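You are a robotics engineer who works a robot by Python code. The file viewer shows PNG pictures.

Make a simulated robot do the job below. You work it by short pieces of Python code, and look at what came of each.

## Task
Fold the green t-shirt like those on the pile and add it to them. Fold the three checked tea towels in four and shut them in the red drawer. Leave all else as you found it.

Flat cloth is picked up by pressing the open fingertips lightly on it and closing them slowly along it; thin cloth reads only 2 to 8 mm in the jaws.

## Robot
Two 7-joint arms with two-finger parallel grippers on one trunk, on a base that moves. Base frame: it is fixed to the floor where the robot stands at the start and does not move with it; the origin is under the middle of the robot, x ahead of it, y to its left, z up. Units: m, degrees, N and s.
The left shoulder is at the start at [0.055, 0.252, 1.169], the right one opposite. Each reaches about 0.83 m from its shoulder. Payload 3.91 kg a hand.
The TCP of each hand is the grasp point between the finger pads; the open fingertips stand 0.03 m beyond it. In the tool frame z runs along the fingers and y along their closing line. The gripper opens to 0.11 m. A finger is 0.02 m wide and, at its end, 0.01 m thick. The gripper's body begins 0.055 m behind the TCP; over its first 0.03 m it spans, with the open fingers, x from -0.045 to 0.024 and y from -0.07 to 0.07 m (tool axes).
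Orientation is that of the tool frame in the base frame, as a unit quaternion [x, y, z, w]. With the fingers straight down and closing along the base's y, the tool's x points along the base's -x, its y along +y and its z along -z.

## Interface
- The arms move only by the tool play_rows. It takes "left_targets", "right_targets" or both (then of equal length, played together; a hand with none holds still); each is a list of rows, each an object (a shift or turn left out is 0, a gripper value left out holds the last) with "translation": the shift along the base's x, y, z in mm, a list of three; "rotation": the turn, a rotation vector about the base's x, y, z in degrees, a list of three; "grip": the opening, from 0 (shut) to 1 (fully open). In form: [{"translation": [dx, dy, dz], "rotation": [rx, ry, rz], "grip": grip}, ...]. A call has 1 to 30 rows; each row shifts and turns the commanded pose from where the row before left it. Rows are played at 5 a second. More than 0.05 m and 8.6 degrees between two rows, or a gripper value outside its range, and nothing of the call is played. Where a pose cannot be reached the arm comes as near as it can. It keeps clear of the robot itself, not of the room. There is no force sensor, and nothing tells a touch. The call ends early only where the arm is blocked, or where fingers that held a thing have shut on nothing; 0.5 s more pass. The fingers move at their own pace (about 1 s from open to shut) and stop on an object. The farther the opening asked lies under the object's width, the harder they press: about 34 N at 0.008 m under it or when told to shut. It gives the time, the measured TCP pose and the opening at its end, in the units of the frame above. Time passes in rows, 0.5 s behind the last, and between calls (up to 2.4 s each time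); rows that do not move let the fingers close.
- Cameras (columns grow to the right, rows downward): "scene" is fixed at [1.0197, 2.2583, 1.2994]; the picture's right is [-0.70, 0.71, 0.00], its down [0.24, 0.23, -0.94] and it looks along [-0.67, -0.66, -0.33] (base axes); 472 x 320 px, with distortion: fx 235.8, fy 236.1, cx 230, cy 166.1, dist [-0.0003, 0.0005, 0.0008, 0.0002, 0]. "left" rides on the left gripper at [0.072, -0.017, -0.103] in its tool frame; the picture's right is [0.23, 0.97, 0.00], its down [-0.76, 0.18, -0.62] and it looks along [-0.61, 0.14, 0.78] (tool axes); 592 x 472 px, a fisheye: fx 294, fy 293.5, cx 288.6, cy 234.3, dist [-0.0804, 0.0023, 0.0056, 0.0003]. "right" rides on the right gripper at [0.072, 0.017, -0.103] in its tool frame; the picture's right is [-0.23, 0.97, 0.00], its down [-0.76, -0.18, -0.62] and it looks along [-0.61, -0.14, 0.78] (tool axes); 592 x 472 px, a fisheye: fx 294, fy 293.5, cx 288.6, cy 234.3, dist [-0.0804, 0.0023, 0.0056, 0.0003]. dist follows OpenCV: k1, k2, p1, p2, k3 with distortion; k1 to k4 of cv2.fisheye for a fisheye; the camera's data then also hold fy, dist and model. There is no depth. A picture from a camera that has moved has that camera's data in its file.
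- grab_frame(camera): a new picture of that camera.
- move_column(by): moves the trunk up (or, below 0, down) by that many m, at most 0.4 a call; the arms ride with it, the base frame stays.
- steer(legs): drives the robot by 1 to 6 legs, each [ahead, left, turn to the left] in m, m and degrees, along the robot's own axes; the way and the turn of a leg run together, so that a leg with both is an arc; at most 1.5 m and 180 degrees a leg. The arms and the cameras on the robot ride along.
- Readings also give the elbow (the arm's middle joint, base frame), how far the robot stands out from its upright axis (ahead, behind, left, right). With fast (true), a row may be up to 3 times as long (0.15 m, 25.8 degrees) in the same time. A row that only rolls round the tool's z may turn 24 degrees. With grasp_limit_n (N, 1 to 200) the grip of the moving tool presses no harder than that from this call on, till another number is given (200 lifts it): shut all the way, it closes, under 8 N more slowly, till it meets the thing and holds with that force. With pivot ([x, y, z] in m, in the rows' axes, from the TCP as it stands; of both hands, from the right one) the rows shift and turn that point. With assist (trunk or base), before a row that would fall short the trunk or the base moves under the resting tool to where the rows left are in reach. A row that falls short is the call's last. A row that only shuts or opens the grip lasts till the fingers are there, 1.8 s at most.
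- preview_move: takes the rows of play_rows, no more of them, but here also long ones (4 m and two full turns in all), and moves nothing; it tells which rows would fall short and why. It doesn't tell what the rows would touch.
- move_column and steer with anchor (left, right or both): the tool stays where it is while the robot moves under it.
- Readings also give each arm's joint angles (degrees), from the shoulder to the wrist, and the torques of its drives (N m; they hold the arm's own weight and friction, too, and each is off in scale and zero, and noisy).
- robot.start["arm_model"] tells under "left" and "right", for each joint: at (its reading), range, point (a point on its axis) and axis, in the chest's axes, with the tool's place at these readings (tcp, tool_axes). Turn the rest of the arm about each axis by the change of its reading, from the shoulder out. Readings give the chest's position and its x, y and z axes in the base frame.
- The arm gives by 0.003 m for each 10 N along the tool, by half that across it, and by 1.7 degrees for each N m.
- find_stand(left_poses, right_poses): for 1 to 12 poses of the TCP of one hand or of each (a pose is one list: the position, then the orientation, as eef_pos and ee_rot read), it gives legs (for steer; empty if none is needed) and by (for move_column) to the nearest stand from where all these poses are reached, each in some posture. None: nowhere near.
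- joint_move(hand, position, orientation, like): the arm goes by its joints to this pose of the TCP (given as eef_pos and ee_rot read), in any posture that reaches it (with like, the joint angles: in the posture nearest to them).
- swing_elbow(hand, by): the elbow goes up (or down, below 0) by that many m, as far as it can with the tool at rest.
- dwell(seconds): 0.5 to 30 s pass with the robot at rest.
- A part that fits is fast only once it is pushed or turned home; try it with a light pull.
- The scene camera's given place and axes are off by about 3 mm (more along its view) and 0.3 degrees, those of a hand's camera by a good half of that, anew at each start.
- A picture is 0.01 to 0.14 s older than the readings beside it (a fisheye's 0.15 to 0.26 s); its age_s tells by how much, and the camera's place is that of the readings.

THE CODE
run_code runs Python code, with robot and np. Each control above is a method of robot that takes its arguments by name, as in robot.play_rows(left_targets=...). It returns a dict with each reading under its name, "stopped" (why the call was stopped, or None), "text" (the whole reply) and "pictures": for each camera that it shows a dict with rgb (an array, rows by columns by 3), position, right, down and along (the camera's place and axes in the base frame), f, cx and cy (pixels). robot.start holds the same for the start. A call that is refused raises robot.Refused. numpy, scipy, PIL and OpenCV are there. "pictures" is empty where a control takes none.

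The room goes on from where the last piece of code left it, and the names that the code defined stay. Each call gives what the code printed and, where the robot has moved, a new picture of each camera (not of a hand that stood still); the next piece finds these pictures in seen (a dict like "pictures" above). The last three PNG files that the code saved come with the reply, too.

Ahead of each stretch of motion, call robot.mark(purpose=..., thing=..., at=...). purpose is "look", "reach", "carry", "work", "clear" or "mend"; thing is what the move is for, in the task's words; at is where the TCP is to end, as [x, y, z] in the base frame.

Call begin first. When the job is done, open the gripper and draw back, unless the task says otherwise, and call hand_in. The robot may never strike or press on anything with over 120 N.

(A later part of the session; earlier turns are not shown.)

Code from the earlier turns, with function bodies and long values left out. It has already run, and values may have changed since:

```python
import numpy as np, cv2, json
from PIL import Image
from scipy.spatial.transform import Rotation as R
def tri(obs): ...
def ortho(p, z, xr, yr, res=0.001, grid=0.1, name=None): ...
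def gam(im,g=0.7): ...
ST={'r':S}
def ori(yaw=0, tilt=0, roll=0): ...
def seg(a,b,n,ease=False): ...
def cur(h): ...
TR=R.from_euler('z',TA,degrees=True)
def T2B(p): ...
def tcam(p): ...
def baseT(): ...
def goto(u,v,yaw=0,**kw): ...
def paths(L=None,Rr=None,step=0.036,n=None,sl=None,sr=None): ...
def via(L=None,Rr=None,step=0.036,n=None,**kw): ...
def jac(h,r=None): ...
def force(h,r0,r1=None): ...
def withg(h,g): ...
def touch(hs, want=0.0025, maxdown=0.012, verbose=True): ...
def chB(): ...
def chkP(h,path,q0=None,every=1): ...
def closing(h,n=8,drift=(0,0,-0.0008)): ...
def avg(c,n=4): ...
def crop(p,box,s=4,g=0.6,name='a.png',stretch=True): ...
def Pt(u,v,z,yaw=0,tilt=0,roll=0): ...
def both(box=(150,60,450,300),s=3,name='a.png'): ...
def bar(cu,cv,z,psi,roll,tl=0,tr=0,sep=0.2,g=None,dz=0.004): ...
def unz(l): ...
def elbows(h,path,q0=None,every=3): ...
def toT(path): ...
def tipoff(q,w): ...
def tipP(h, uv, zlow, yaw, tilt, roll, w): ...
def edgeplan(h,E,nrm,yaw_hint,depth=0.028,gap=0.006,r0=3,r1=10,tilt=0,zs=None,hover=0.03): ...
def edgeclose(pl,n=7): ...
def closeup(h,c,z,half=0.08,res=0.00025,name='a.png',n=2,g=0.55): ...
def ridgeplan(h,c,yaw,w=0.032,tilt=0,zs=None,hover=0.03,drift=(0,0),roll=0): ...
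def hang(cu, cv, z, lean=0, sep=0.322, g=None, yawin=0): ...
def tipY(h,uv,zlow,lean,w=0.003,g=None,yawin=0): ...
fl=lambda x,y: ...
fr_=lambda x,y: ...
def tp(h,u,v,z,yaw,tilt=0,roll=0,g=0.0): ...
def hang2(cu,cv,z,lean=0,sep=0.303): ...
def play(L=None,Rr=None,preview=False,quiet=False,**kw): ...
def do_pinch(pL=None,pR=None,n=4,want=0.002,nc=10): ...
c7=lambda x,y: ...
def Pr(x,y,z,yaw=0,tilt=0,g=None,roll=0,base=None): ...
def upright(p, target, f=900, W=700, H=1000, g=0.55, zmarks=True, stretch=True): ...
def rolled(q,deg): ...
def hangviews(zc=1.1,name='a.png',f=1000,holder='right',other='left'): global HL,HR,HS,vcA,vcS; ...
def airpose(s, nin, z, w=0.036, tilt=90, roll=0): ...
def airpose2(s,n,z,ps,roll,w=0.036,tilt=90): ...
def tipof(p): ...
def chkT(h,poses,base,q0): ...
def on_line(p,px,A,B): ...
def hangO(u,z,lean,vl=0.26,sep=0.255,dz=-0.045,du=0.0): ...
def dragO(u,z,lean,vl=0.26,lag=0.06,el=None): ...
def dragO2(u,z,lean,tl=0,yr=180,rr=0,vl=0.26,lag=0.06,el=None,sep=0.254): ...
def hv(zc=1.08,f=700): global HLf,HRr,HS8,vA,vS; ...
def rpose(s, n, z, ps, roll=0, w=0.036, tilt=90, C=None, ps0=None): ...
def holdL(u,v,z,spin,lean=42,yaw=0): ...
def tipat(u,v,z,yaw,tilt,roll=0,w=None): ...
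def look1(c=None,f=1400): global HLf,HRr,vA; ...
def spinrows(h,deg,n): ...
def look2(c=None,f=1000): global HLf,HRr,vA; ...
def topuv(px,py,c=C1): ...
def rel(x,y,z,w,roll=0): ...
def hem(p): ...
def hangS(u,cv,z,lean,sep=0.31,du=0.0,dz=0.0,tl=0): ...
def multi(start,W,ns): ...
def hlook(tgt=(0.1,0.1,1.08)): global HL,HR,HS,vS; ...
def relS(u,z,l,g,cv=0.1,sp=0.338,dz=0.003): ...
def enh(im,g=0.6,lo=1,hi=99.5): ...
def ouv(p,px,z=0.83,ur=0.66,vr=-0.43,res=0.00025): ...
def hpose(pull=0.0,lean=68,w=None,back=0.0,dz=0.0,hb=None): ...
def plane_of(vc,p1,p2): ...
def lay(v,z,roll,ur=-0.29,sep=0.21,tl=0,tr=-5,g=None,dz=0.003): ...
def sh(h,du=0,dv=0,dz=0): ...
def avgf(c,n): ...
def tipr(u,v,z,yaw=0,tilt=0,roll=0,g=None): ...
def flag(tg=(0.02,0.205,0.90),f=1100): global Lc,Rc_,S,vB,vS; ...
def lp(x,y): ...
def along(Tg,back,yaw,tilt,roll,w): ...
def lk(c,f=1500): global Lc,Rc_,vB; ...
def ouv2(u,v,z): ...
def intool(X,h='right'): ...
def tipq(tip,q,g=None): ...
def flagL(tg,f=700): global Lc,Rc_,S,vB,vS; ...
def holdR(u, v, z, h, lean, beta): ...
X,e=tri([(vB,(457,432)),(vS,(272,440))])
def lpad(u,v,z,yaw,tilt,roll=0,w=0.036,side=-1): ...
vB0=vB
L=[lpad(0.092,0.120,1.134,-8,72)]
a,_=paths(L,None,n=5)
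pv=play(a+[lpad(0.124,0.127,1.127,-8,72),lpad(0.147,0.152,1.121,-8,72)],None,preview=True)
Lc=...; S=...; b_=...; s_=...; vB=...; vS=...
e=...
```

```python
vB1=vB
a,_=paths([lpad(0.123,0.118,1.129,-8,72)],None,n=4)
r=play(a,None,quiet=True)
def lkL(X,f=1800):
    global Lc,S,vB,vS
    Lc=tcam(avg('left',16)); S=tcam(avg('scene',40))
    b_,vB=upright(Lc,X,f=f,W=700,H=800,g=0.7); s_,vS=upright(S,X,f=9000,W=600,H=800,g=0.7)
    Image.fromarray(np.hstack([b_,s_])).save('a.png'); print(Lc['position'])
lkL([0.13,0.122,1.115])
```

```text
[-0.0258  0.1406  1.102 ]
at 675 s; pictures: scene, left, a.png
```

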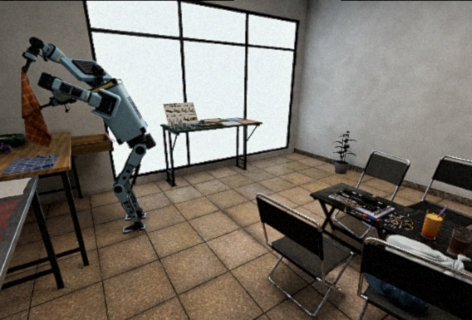

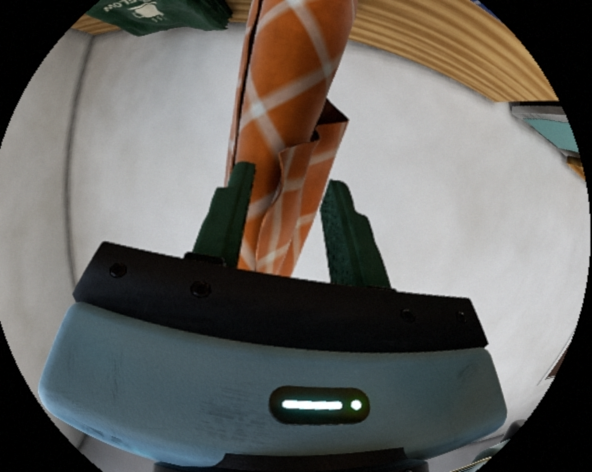

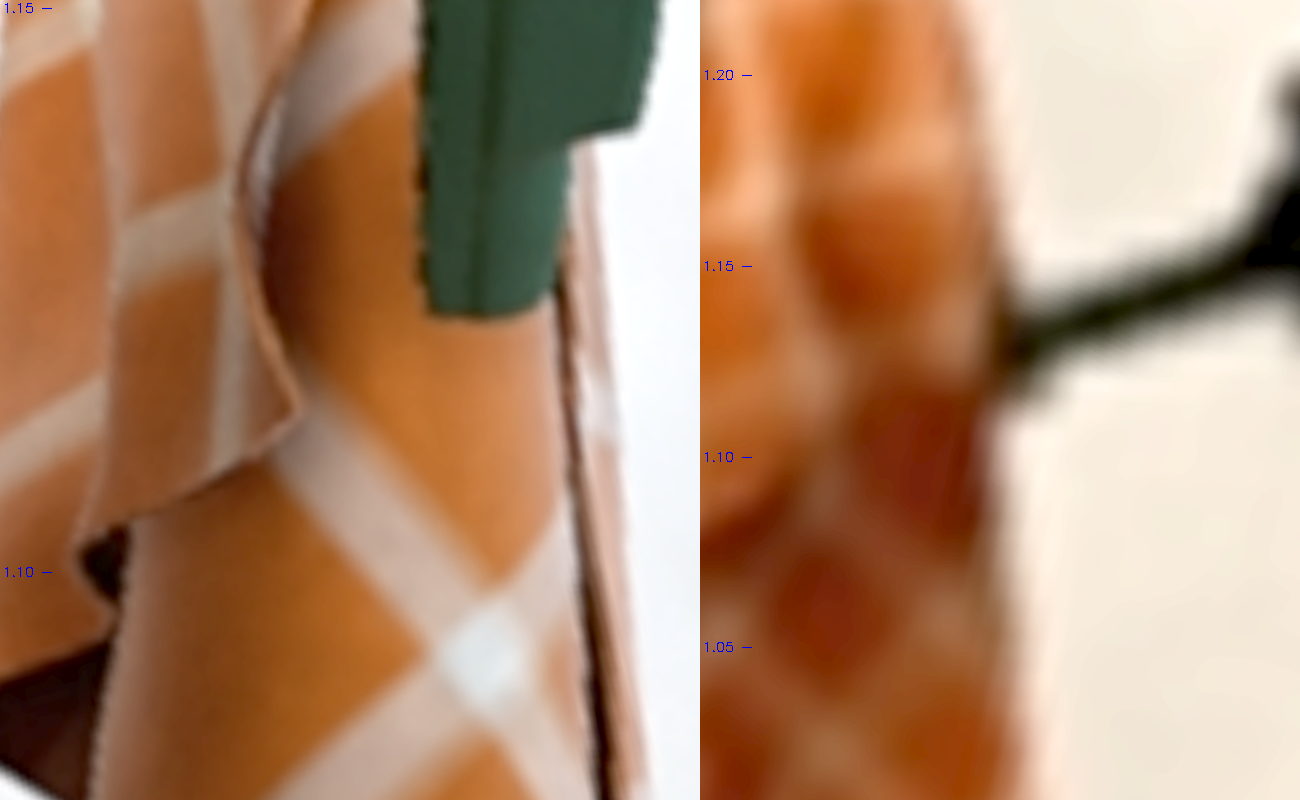

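```python
a=multi(cur('left'),[lpad(0.133,0.124,1.125,-8,73),lpad(0.142,0.140,1.122,-8,74),lpad(0.152,0.152,1.120,-8,74)],[2,3,2])
r=play(a,None,quiet=True); lkL([0.145,0.15,1.115],f=1400)
```

```text
[0.0042 0.1738 1.088 ]
at 678 s; pictures: scene, left, a.png
```

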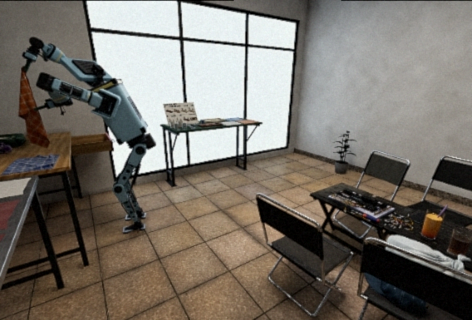

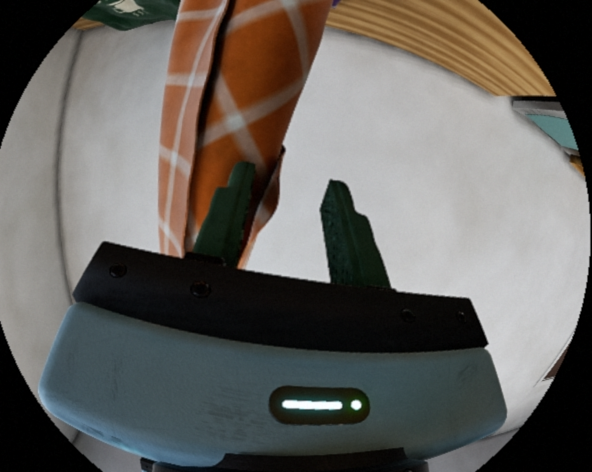

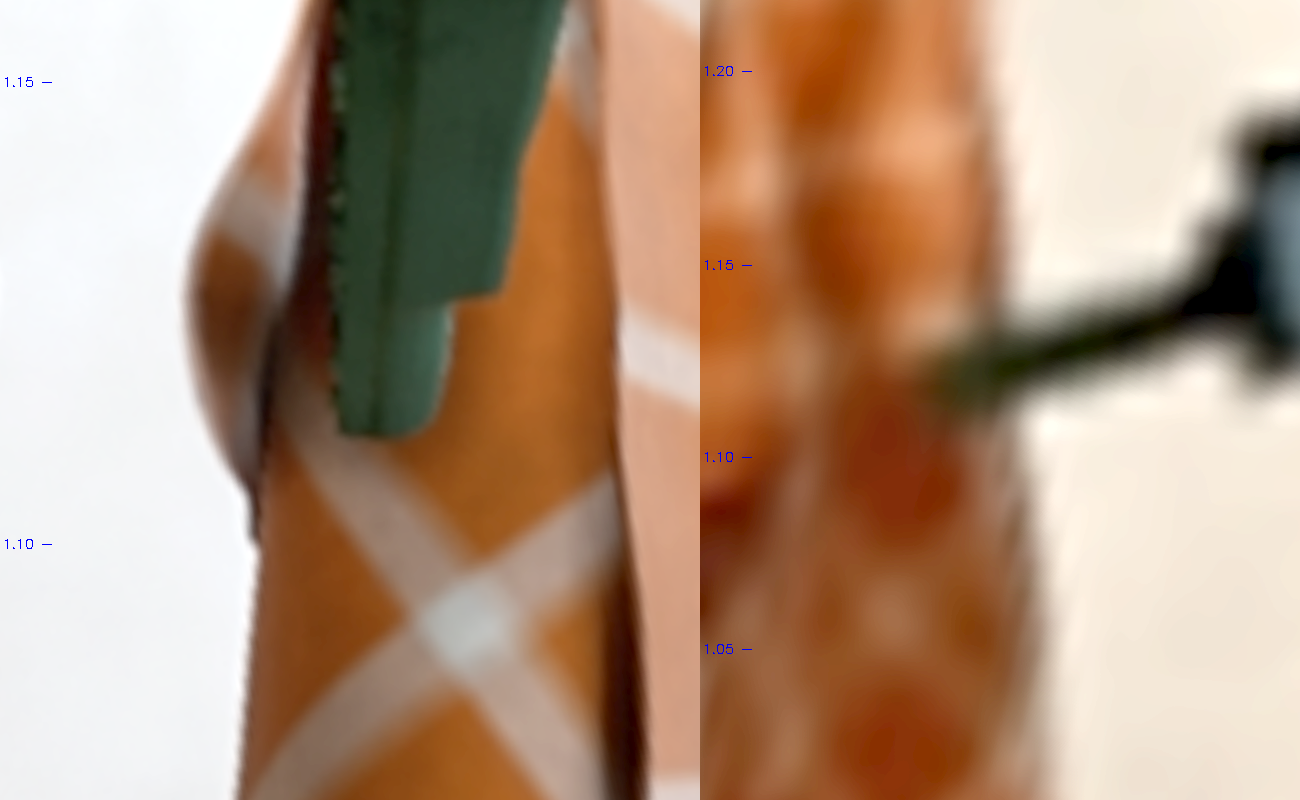

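```python
a=multi(cur('left'),[lpad(0.178,0.150,1.117,-8,74)],[4])
r=play(a,None,quiet=True); lkL([0.17,0.15,1.115],f=1400)
Rc_=tcam(avg('right',10)); crop(Rc_,(220,0,380,120),s=6,g=0.7,name='b.png')
```

```text
[0.0301 0.172  1.0853]
at 681 s; pictures: scene, left, a.png, b.png
```

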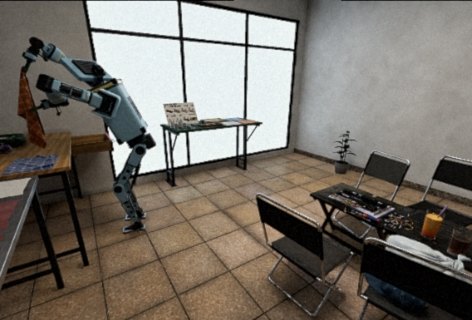

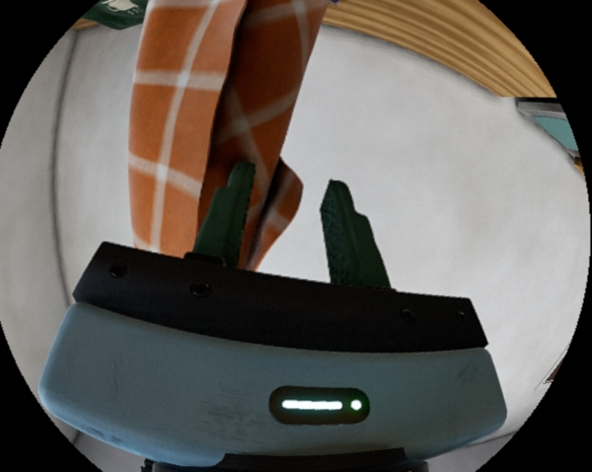

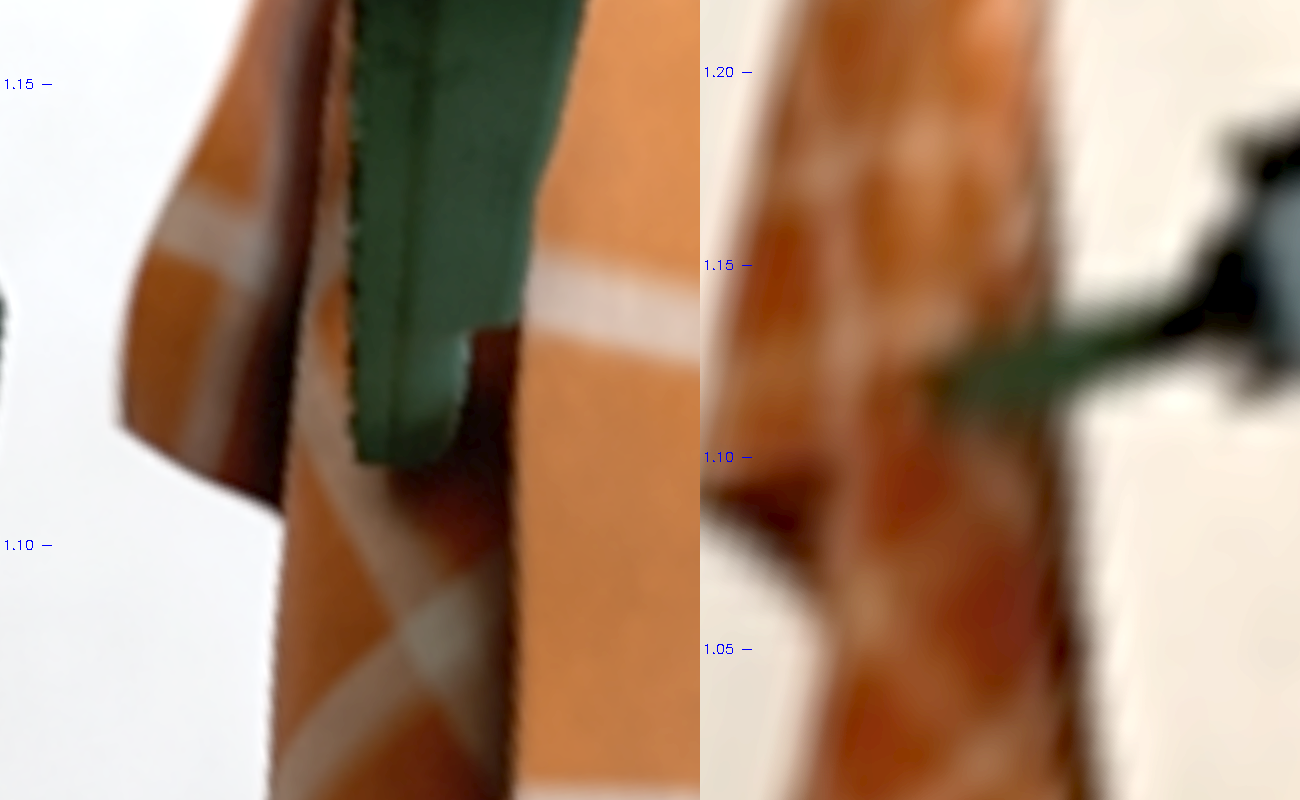

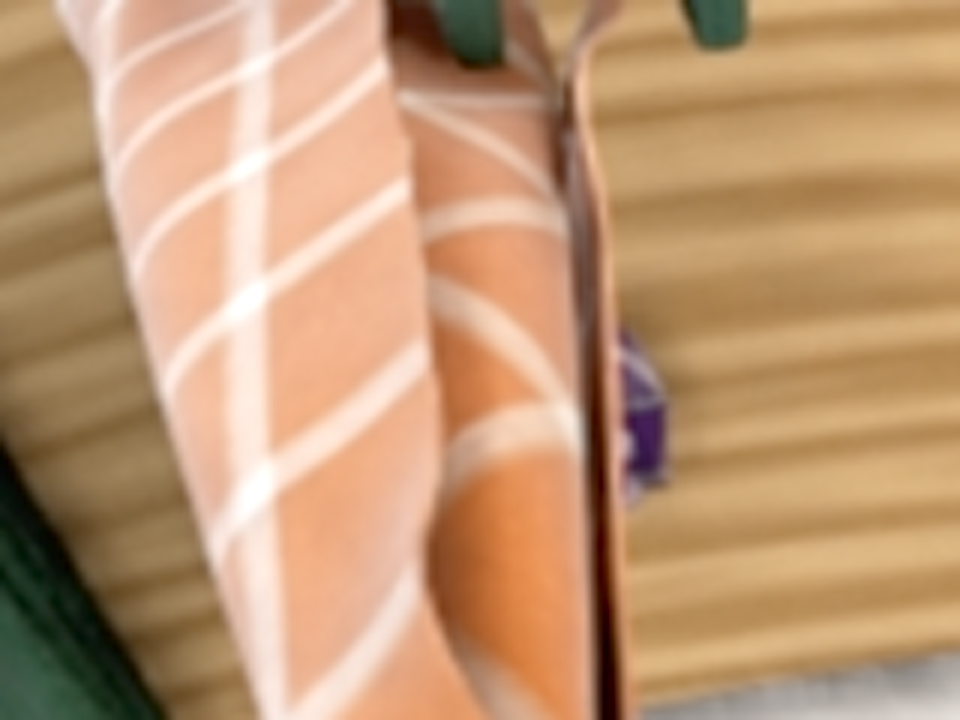

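```python
a=multi(cur('left'),[lpad(0.188,0.136,1.117,-8,74,w=0.032)],[4])
r=play(a,None,quiet=True); lkL([0.18,0.14,1.115],f=1400)
Rc_=tcam(avg('right',10)); crop(Rc_,(230,0,370,90),s=7,g=0.7,name='b.png')
```

```text
[0.0395 0.1559 1.0854]
at 685 s; pictures: scene, left, a.png, b.png
```

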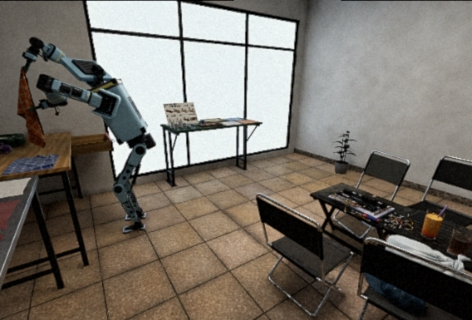

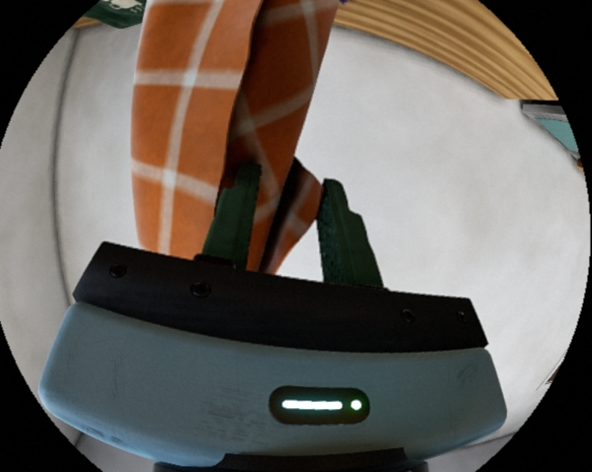

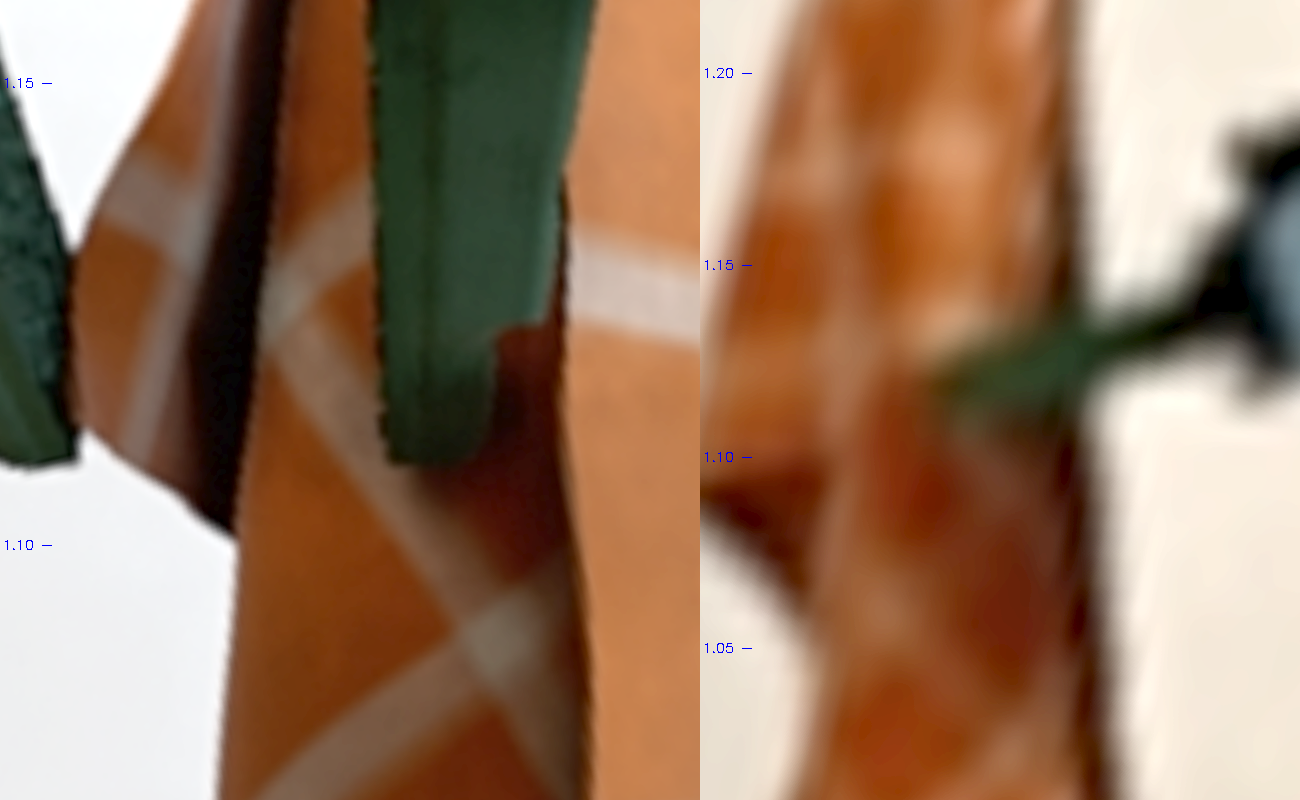

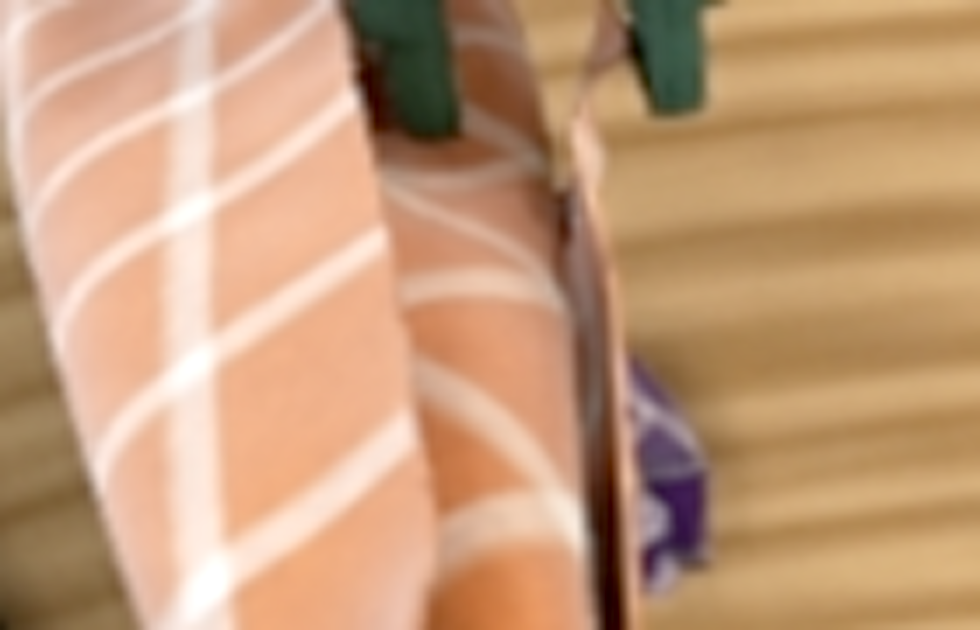

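```python
a=[lpad(0.188,0.136+0.011*s,1.117,-8,74,w=0.032*(1-s)) for s in(0.2,0.4,0.6,0.8,1.0)]; a+=[a[-1]]
pe=a[-1]; a+=seg(pe,(pe[0]+TR.apply([-0.03,0.035,0.015]),pe[1],0.0),4,ease=True)
r=play(a,None); lkL([0.16,0.18,1.13],f=1400)
Rc_=tcam(avg('right',10)); crop(Rc_,(230,0,410,110),s=6,g=0.7,name='b.png')
```

```text
t=687.1 stopped=None base=[0.2457, 0.1785, -28.6] chest=[0.276, 0.1629, 1.1773]
 left p=[ 0.7409 -0.0089  1.141 ] w=0.0018 q=[142.5, 18.2, -113.2, 123.3, 37.7, -94.5, 117.9] elbow=[0.7041, 0.3061, 1.3168] err=[-0.5  0.8  0.7]
 right p=[ 0.74   -0.0845  1.4167] w=0.0021 q=[159.0, -7.5, -92.3, 31.4, 105.0, -98.6, 30.4] elbow=[0.408, -0.1121, 1.4011] err=[-0.6  0.8  0.7]
[0.0074 0.1867 1.101 ]
at 689 s; pictures: scene, left, a.png, b.png
```

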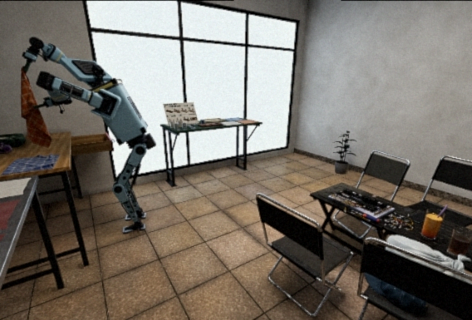

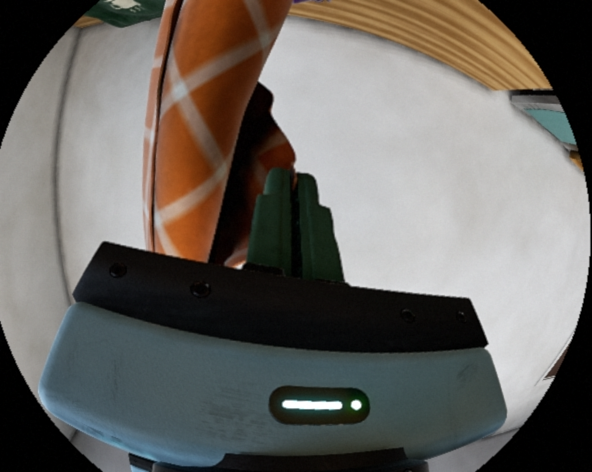

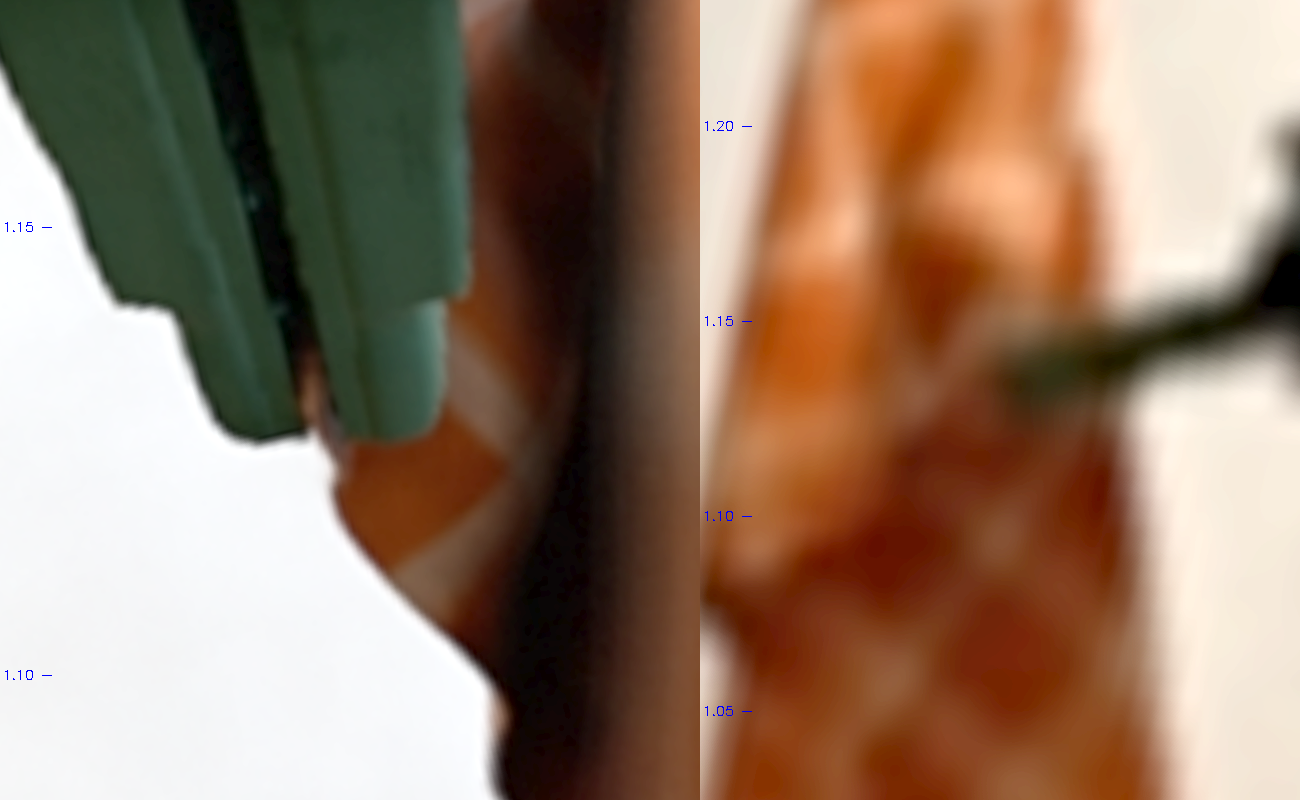

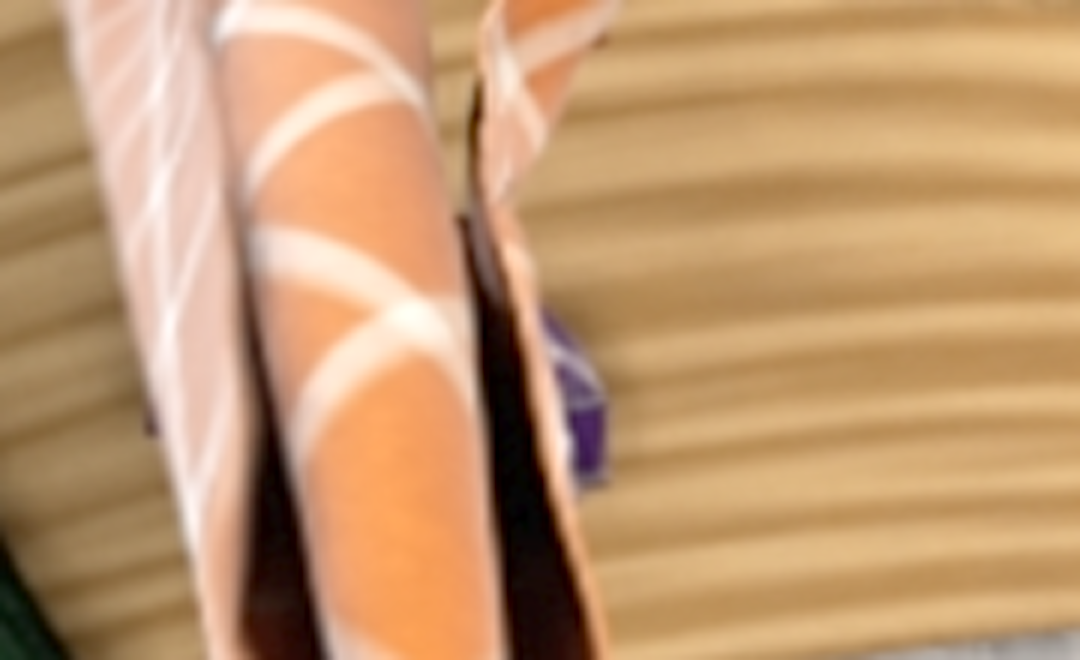

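```python
def tr_(x,y,z,yaw,tilt,roll,g=None):
    b=baseT(); p=R.from_euler('z',b[2],degrees=True).apply([x,y,0]); return tipr(b[0]+p[0],b[1]+p[1],z,yaw+b[2],tilt,roll,g)
L=[tipr(0.15,0.235,1.20,-40,52,12),tipr(0.14,0.245,1.28,-78,22,26),tr_(0.52,0.09,1.335,-90,0,34)]
Rr=[holdR(0.125,0.05,1.385,22,32,175),holdR(0.08,-0.02,1.36,50,33,170),tr_(0.52,-0.21,1.335,90,0,-34)]
a,b=paths(L,Rr,n=18)
print([round(float(np.linalg.norm(tipof(x)-tipof(y))),3) for x,y in zip(a,b)])
pv=play(a,b,preview=True); print(pv['text'][:600])
```

```text
[0.266, 0.264, 0.263, 0.263, 0.264, 0.266, 0.267, 0.268, 0.27, 0.274, 0.281, 0.289, 0.298, 0.302, 0.303, 0.302, 0.301, 0.3]
PREVIEW every row is in reach
every row is in reach
at 691 s; pictures: scene
```

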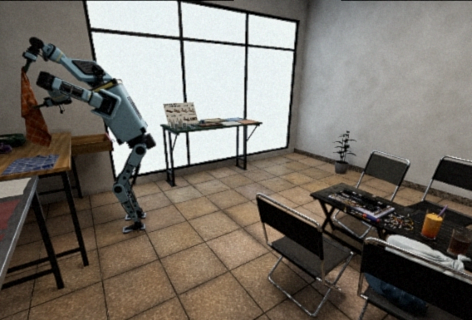

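```python
robot.mark(purpose='mend',thing='orange checked tea towel: spread it by two corners',at=list(map(float,b[-1][0])))
r=play(a,b); hlook((0.07,0.07,1.08))
```

```text
t=696.0 stopped=None base=[0.2457, 0.1785, -28.6] chest=[0.276, 0.163, 1.1784]
 left p=[0.7308 0.0176 1.3604] w=0.0018 q=[155.6, 21.6, -85.6, 84.0, 97.0, -98.2, -27.0] elbow=[0.664, 0.347, 1.3872] err=[0.2 1.  0.5]
 right p=[ 0.5871 -0.246   1.3602] w=0.0021 q=[158.5, 38.5, -89.9, 90.9, 99.1, -97.3, -36.8] elbow=[0.2572, -0.322, 1.368] err=[0.1 0.8 0.3]
at 696 s; pictures: scene, right, left, a.png
```

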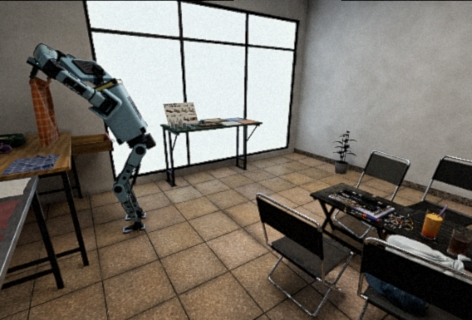

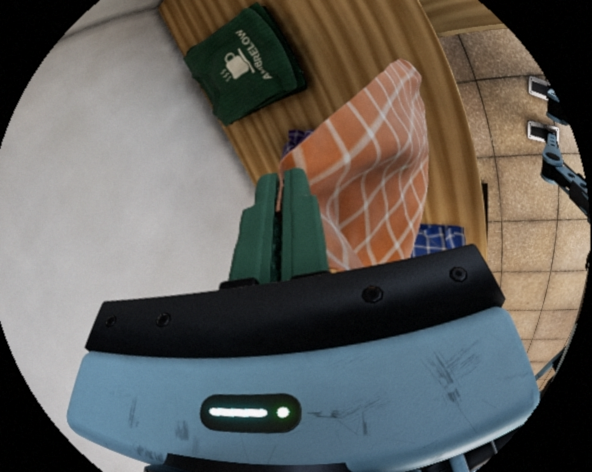

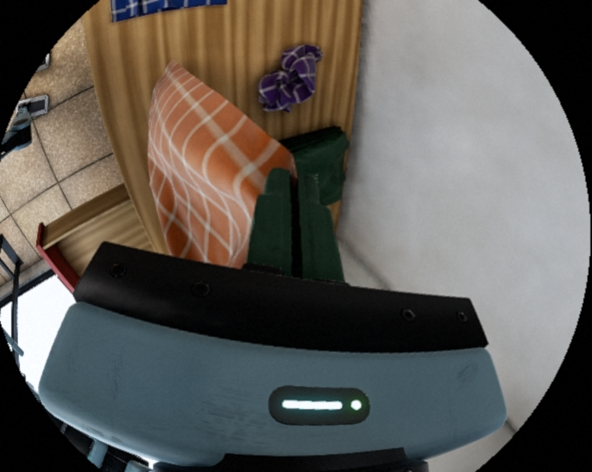

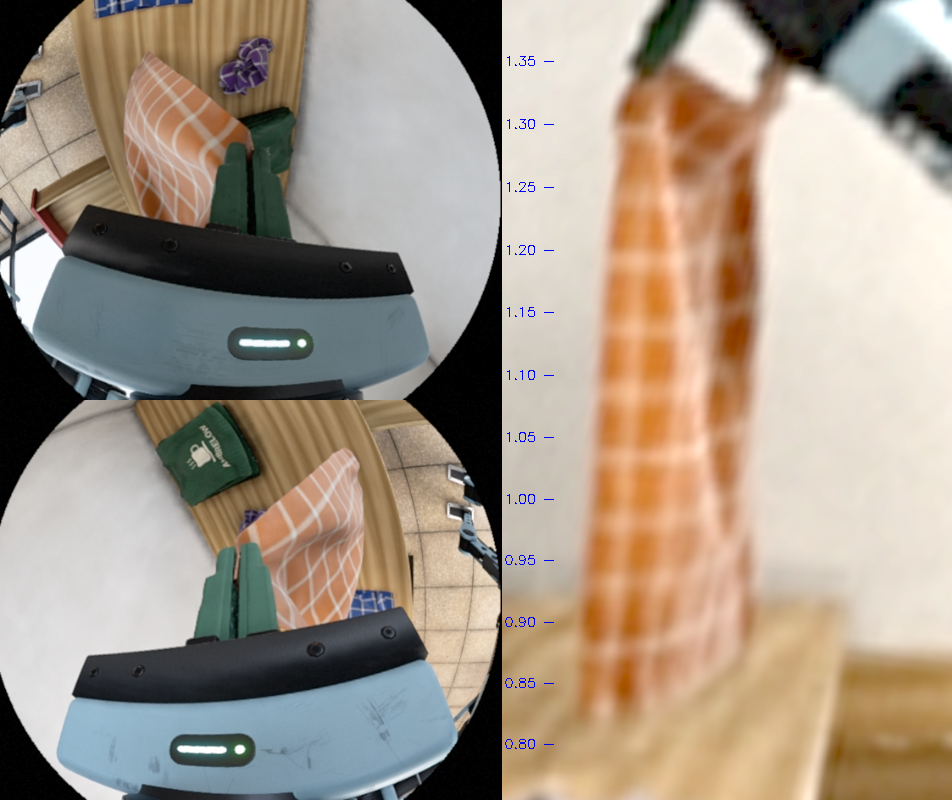

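```python
robot.mark(purpose='work',thing='orange checked tea towel: lay it out for the first fold',at=list(map(float,T2B([0.34,-0.06,1.10]))))
r=goto(-0.47,0.17,0)
print(tipof(cur('left')),tipof(cur('right')))
cv=0.10
W=[hangS(-0.01,cv,1.33,32,0.312),hangS(-0.055,cv,1.31,27,0.318),hangS(-0.075,cv,1.24,15,0.32),hangS(-0.07,cv,1.14,6,0.32)]
a,b=paths(*unz(W),n=16)
pv=play(a,b,preview=True); print(pv['text'][:600])
if 'every row' in pv['text']:
    r=play(a,b); hlook((-0.05,0.1,0.92))
```

```text
t=698.4 stopped=None base=[0.1502, 0.1106, -12.9] chest=[0.1884, 0.0999, 1.1782]
 left p=[0.6649 0.0838 1.3597] w=0.0018 q=[155.6, 21.6, -85.5, 84.2, 97.0, -98.2, -26.9] elbow=[0.512, 0.3819, 1.387] err=[0. 0. 0.]
 right p=[ 0.5991 -0.2093  1.3601] w=0.0021 q=[158.5, 38.6, -89.9, 91.0, 99.1, -97.3, -36.8] elbow=[0.302, -0.373, 1.3681] err=[0. 0. 0.]
baseT [-0.4738  0.1745 -0.3   ]
[0.0511 0.2605 1.3348] [ 0.0507 -0.04    1.3351]
PREVIEW every row is in reach
every row is in reach
t=702.1 stopped=None base=[0.1502, 0.1105, -12.9] chest=[0.1884, 0.0996, 1.1777]
 left p=[0.5594 0.1062 1.171 ] w=0.0018 q=[142.2, 29.3, -88.1, 111.8, 113.5, -94.5, -6.2] elbow=[0.5508, 0.416, 1.3179] err=[-0.4 -0.5 -0. ]
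 right p=[ 0.4895 -0.2053  1.1708] w=0.0021 q=[147.7, 53.2, -94.5, 119.6, 113.7, -97.3, -22.7] elbow=[0.2779, -0.434, 1.294] err=[-0.5  0.3 -0.2]
at 702 s; pictures: scene, right, left, a.png
```

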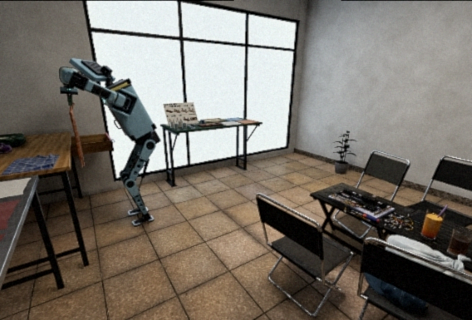

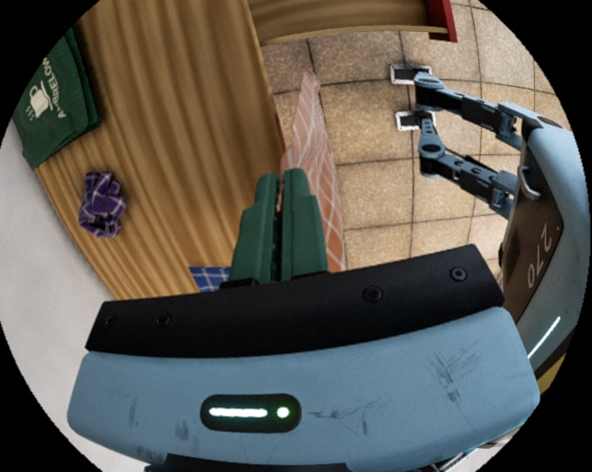

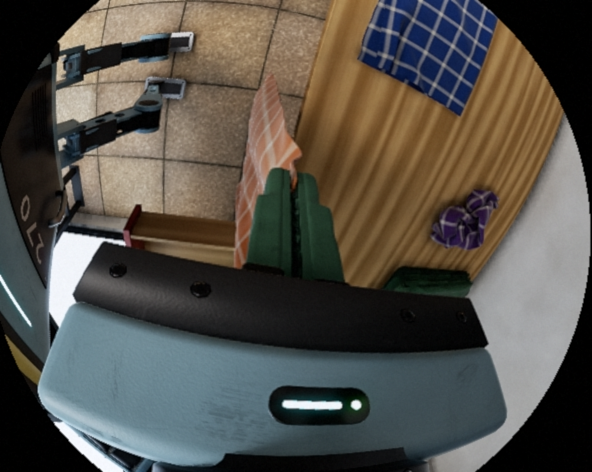

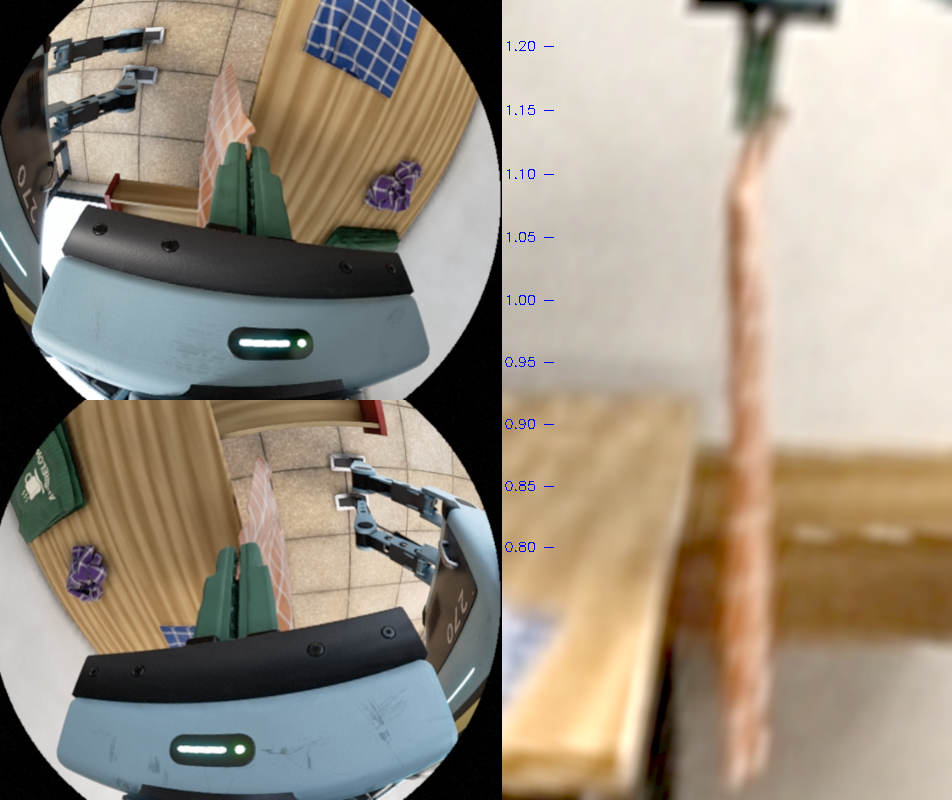

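```python
W=[hangS(0.22,cv,1.10,4,0.324,dz=-0.012),hangS(0.342,cv,1.07,10,0.325,dz=-0.012)]
chkT('left',[w[0] for w in W],(-0.29,0.175,0),ST['r']['left_joint angles']); chkT('right',[w[1] for w in W],(-0.29,0.175,0),ST['r']['right_joint angles'])
r=goto(-0.29,0.175,0)
a,b=paths(*unz(W),n=9)
pv=play(a,b,preview=True); print(pv['text'][:600])
if 'every row' in pv['text']:
    r=play(a,b)
    Lc=tcam(avg('left',6)); Rc_=tcam(avg('right',6))
    Image.fromarray(np.hstack([gam(ortho(p,0.802,(-0.05,0.42),(-0.16,0.36),0.0008,0.05),0.7) for p in (Lc,Rc_)])).save('a.png')
```

```text
left [0.218 0.262 1.131] [134.  24. -93.  91. 106. -94. -23.] e=0.0mm 0.0deg elbow [0.06 0.53 1.28]
left [0.337 0.262 1.102] [129.  14. -96.  65.  97. -88. -40.] e=0.1mm 0.0deg elbow [0.09 0.48 1.26]
right [ 0.218 -0.062  1.119] [138.  45. -99. 100. 105. -93. -36.] e=0.0mm 0.0deg elbow [ 0.   -0.29  1.27]
right [ 0.337 -0.062  1.09 ] [ 131.   34. -100.   75.   98.  -86.  -50.] e=0.1mm 0.0deg elbow [ 0.05 -0.24  1.25]
t=705.1 stopped=None base=[0.332, 0.0669, -12.4] chest=[0.3663, 0.0611, 1.1776]
 left p=[0.7373 0.0701 1.1711] w=0.0018 q=[142.2, 29.3, -88.0, 111.8, 113.5, -94.5, -6.2] elbow=[0.728, 0.3801, 1.3179] err=[0. 0. 0.]
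 right p=[ 0.6693 -0.2426  1.1717] w=0.0021 q=[147.7, 53.3, -94.5, 119.5, 113.7, -97.3, -22.8] elbow=[0.459, -0.4722, 1.294] err=[0. 0. 0.]
baseT [-0.2868  0.1715  0.2   ]
PREVIEW every row is in reach
every row is in reach
t=707.5 stopped=None base=[0.3322, 0.0668, -12.4] chest=[0.3671, 0.0611, 1.1765]
 left p=[0.9612 0.0199 1.1015] w=0.0018 q=[129.8, 13.7, -96.9, 63.8, 97.9, -87.8, -40.7] elbow=[0.761, 0.284, 1.257] err=[ 0.8  0.2 -0. ]
 right p=[ 0.8903 -0.2977  1.0893] w=0.0021 q=[131.5, 33.2, -101.4, 73.5, 98.6, -85.5, -50.6] elbow=[0.573, -0.4039, 1.253] err=[ 0.8 -0.2 -0.2]
at 708 s; pictures: scene, right, left, a.png
```

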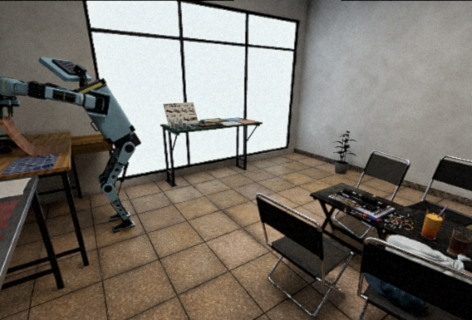

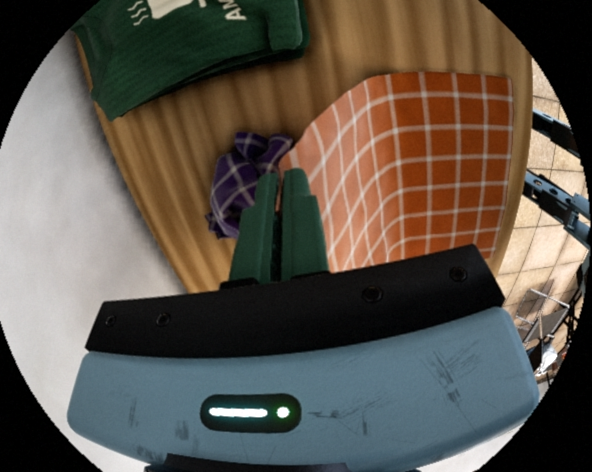

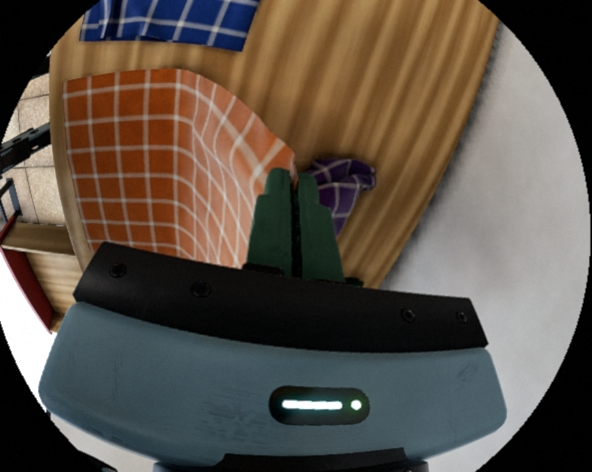

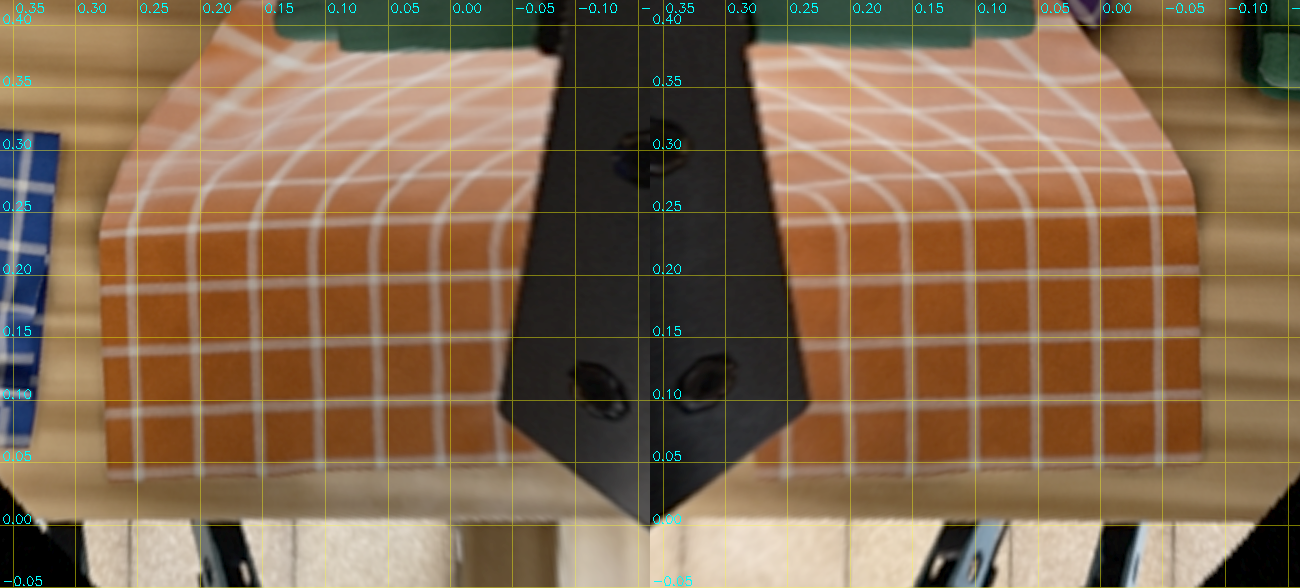

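```python
cv=0.098
W=[hangS(0.36,cv,1.0,8,0.325,du=0.008,dz=-0.012),hangS(0.33,cv,0.965,8,0.325,du=0.016,dz=-0.01),hangS(0.252,cv,0.935,12,0.326,du=0.024,dz=-0.006),hangS(0.164,cv,0.885,14,0.327,du=0.028,dz=-0.002),hangS(0.084,cv,0.842,20,0.328,du=0.03,dz=0.002),hangS(0.069,cv,0.81,20,0.328,du=0.03,dz=0.003)]
a,b=paths(*unz(W),n=18)
pv=play(a,b,preview=True); print(pv['text'][:600])
if 'every row' in pv['text']:
    robot.mark(purpose='work',thing='orange checked tea towel: first fold',at=list(map(float,b[-1][0])))
    r=play(a,b)
    Lc=tcam(avg('left',6)); Rc_=tcam(avg('right',6))
    Image.fromarray(np.hstack([gam(ortho(p,0.804,(-0.03,0.36),(-0.14,0.34),0.0007,0.05),0.7) for p in (Lc,Rc_)])).save('a.png')
```

```text
PREVIEW every row is in reach
every row is in reach
t=712.8 stopped=None base=[0.3322, 0.0668, -12.4] chest=[0.367, 0.061, 1.1776]
 left p=[0.6897 0.0799 0.842 ] w=0.0018 q=[108.9, 24.0, -117.8, 131.5, 47.7, -79.6, 27.0] elbow=[0.768, 0.345, 1.131] err=[ 0.7  0.  -0.1]
 right p=[ 0.647  -0.2469  0.8449] w=0.0021 q=[109.6, 57.7, -119.2, 136.2, 42.9, -69.1, 1.6] elbow=[0.4682, -0.493, 1.1421] err=[ 0.3 -0.1 -0.2]
at 713 s; pictures: scene, right, left, a.png
```

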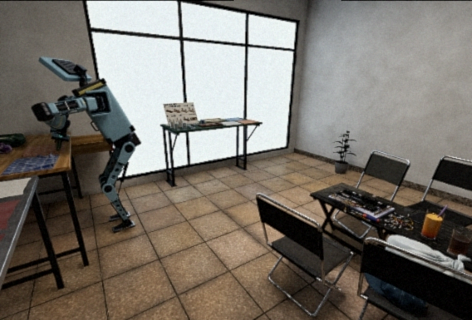

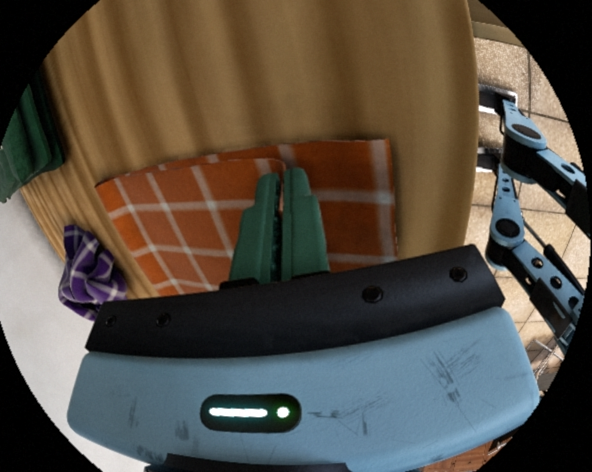

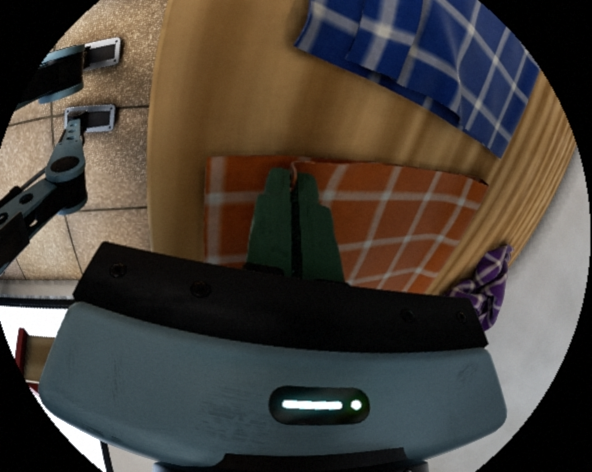

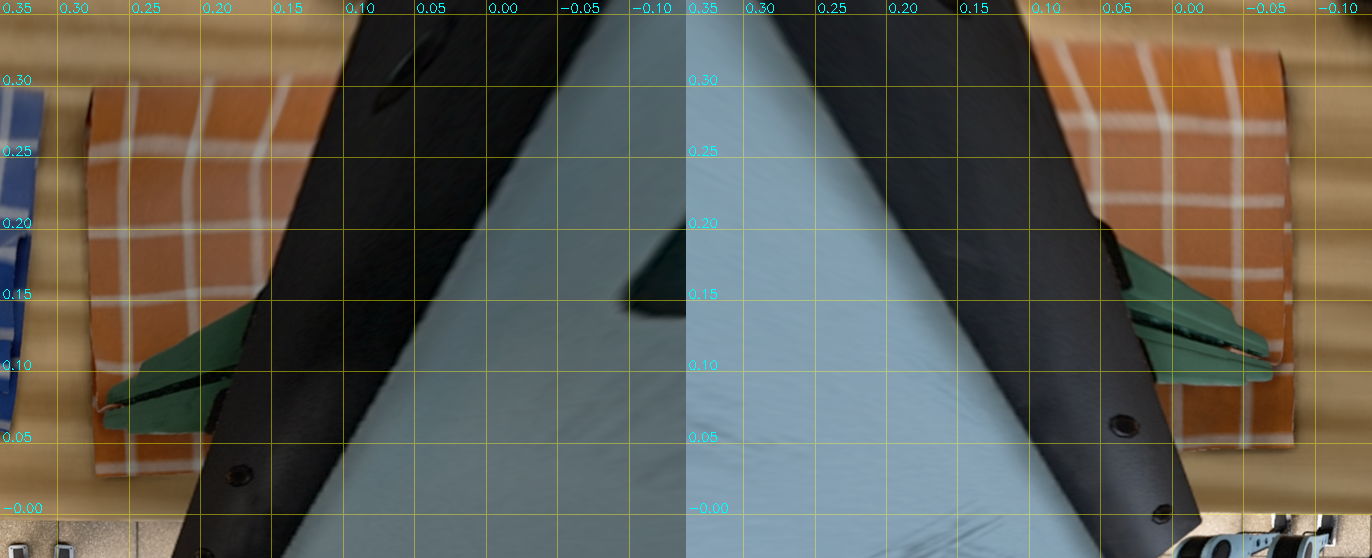

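```python
def rel2(uL,uR,z,l,gL,gR): return tp('left',uL,cv+0.164,z,-90,0,l,gL),tp('right',uR,cv-0.165,z+0.003,90,0,-l,gR)
W=[rel2(0.065,0.098,0.808,20,0.0,0.0),rel2(0.058,0.089,0.808,20,0.014,0.018),rel2(0.052,0.079,0.808,20,0.026,0.036),rel2(0.034,0.056,0.815,20,0.028,0.038),rel2(0.026,0.04,0.845,18,0.032,0.04)]
a=multi(cur('left'),[w[0] for w in W],[1,2,2,2,1]); b=multi(cur('right'),[w[1] for w in W],[1,2,2,2,1])
# on the way up the hands already take the shape they need after the turn of the base
nb=np.array([-0.369,0.24,-33.3]); b0=baseT()
def pre(u,v,z,yaw,tilt,g):
    d=R.from_euler('z',-nb[2],degrees=True).apply([u-nb[0],v-nb[1],0]); return tr_(d[0],d[1],z,yaw-nb[2],tilt,0,g)
HLp=pre(0.295,0.10,0.90,0,0,0.05); HRp=pre(0.05,0.098,0.89,0,12,0.05)
print(tipof(HLp),tipof(HRp))
a2,b2=paths([tipr(0.10,0.32,0.91,-50,0,8,0.04),HLp],[tipr(0.06,0.05,0.90,70,5,-8,0.045),HRp],sl=a[-1],sr=b[-1]); print(len(a2))
pv=play(a+a2,b+b2,preview=True); print(pv['text'][:600])
```

```text
[0.3444 0.4212 0.9   ] [0.1412 0.2843 0.89  ]
20
PREVIEW right hand would fall short: row 7, 8 (row 7: joint 4 at its end (1 is at the shoulder); short by 0.004 m and 0.0 degrees; the last pose is in reach with the trunk moved by -0.1 m; with assist the robot looks for a place from which the rows are in reach)
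right hand would fall short: row 7, 8 (row 7: joint 4 at its end (1 is at the shoulder); short by 0.004 m and 0.0 degrees; the last pose is in reach with the trunk moved by -0.1 m; with assist the robot looks for a place from which the rows are in reach)
at 713 s; pictures: scene
```

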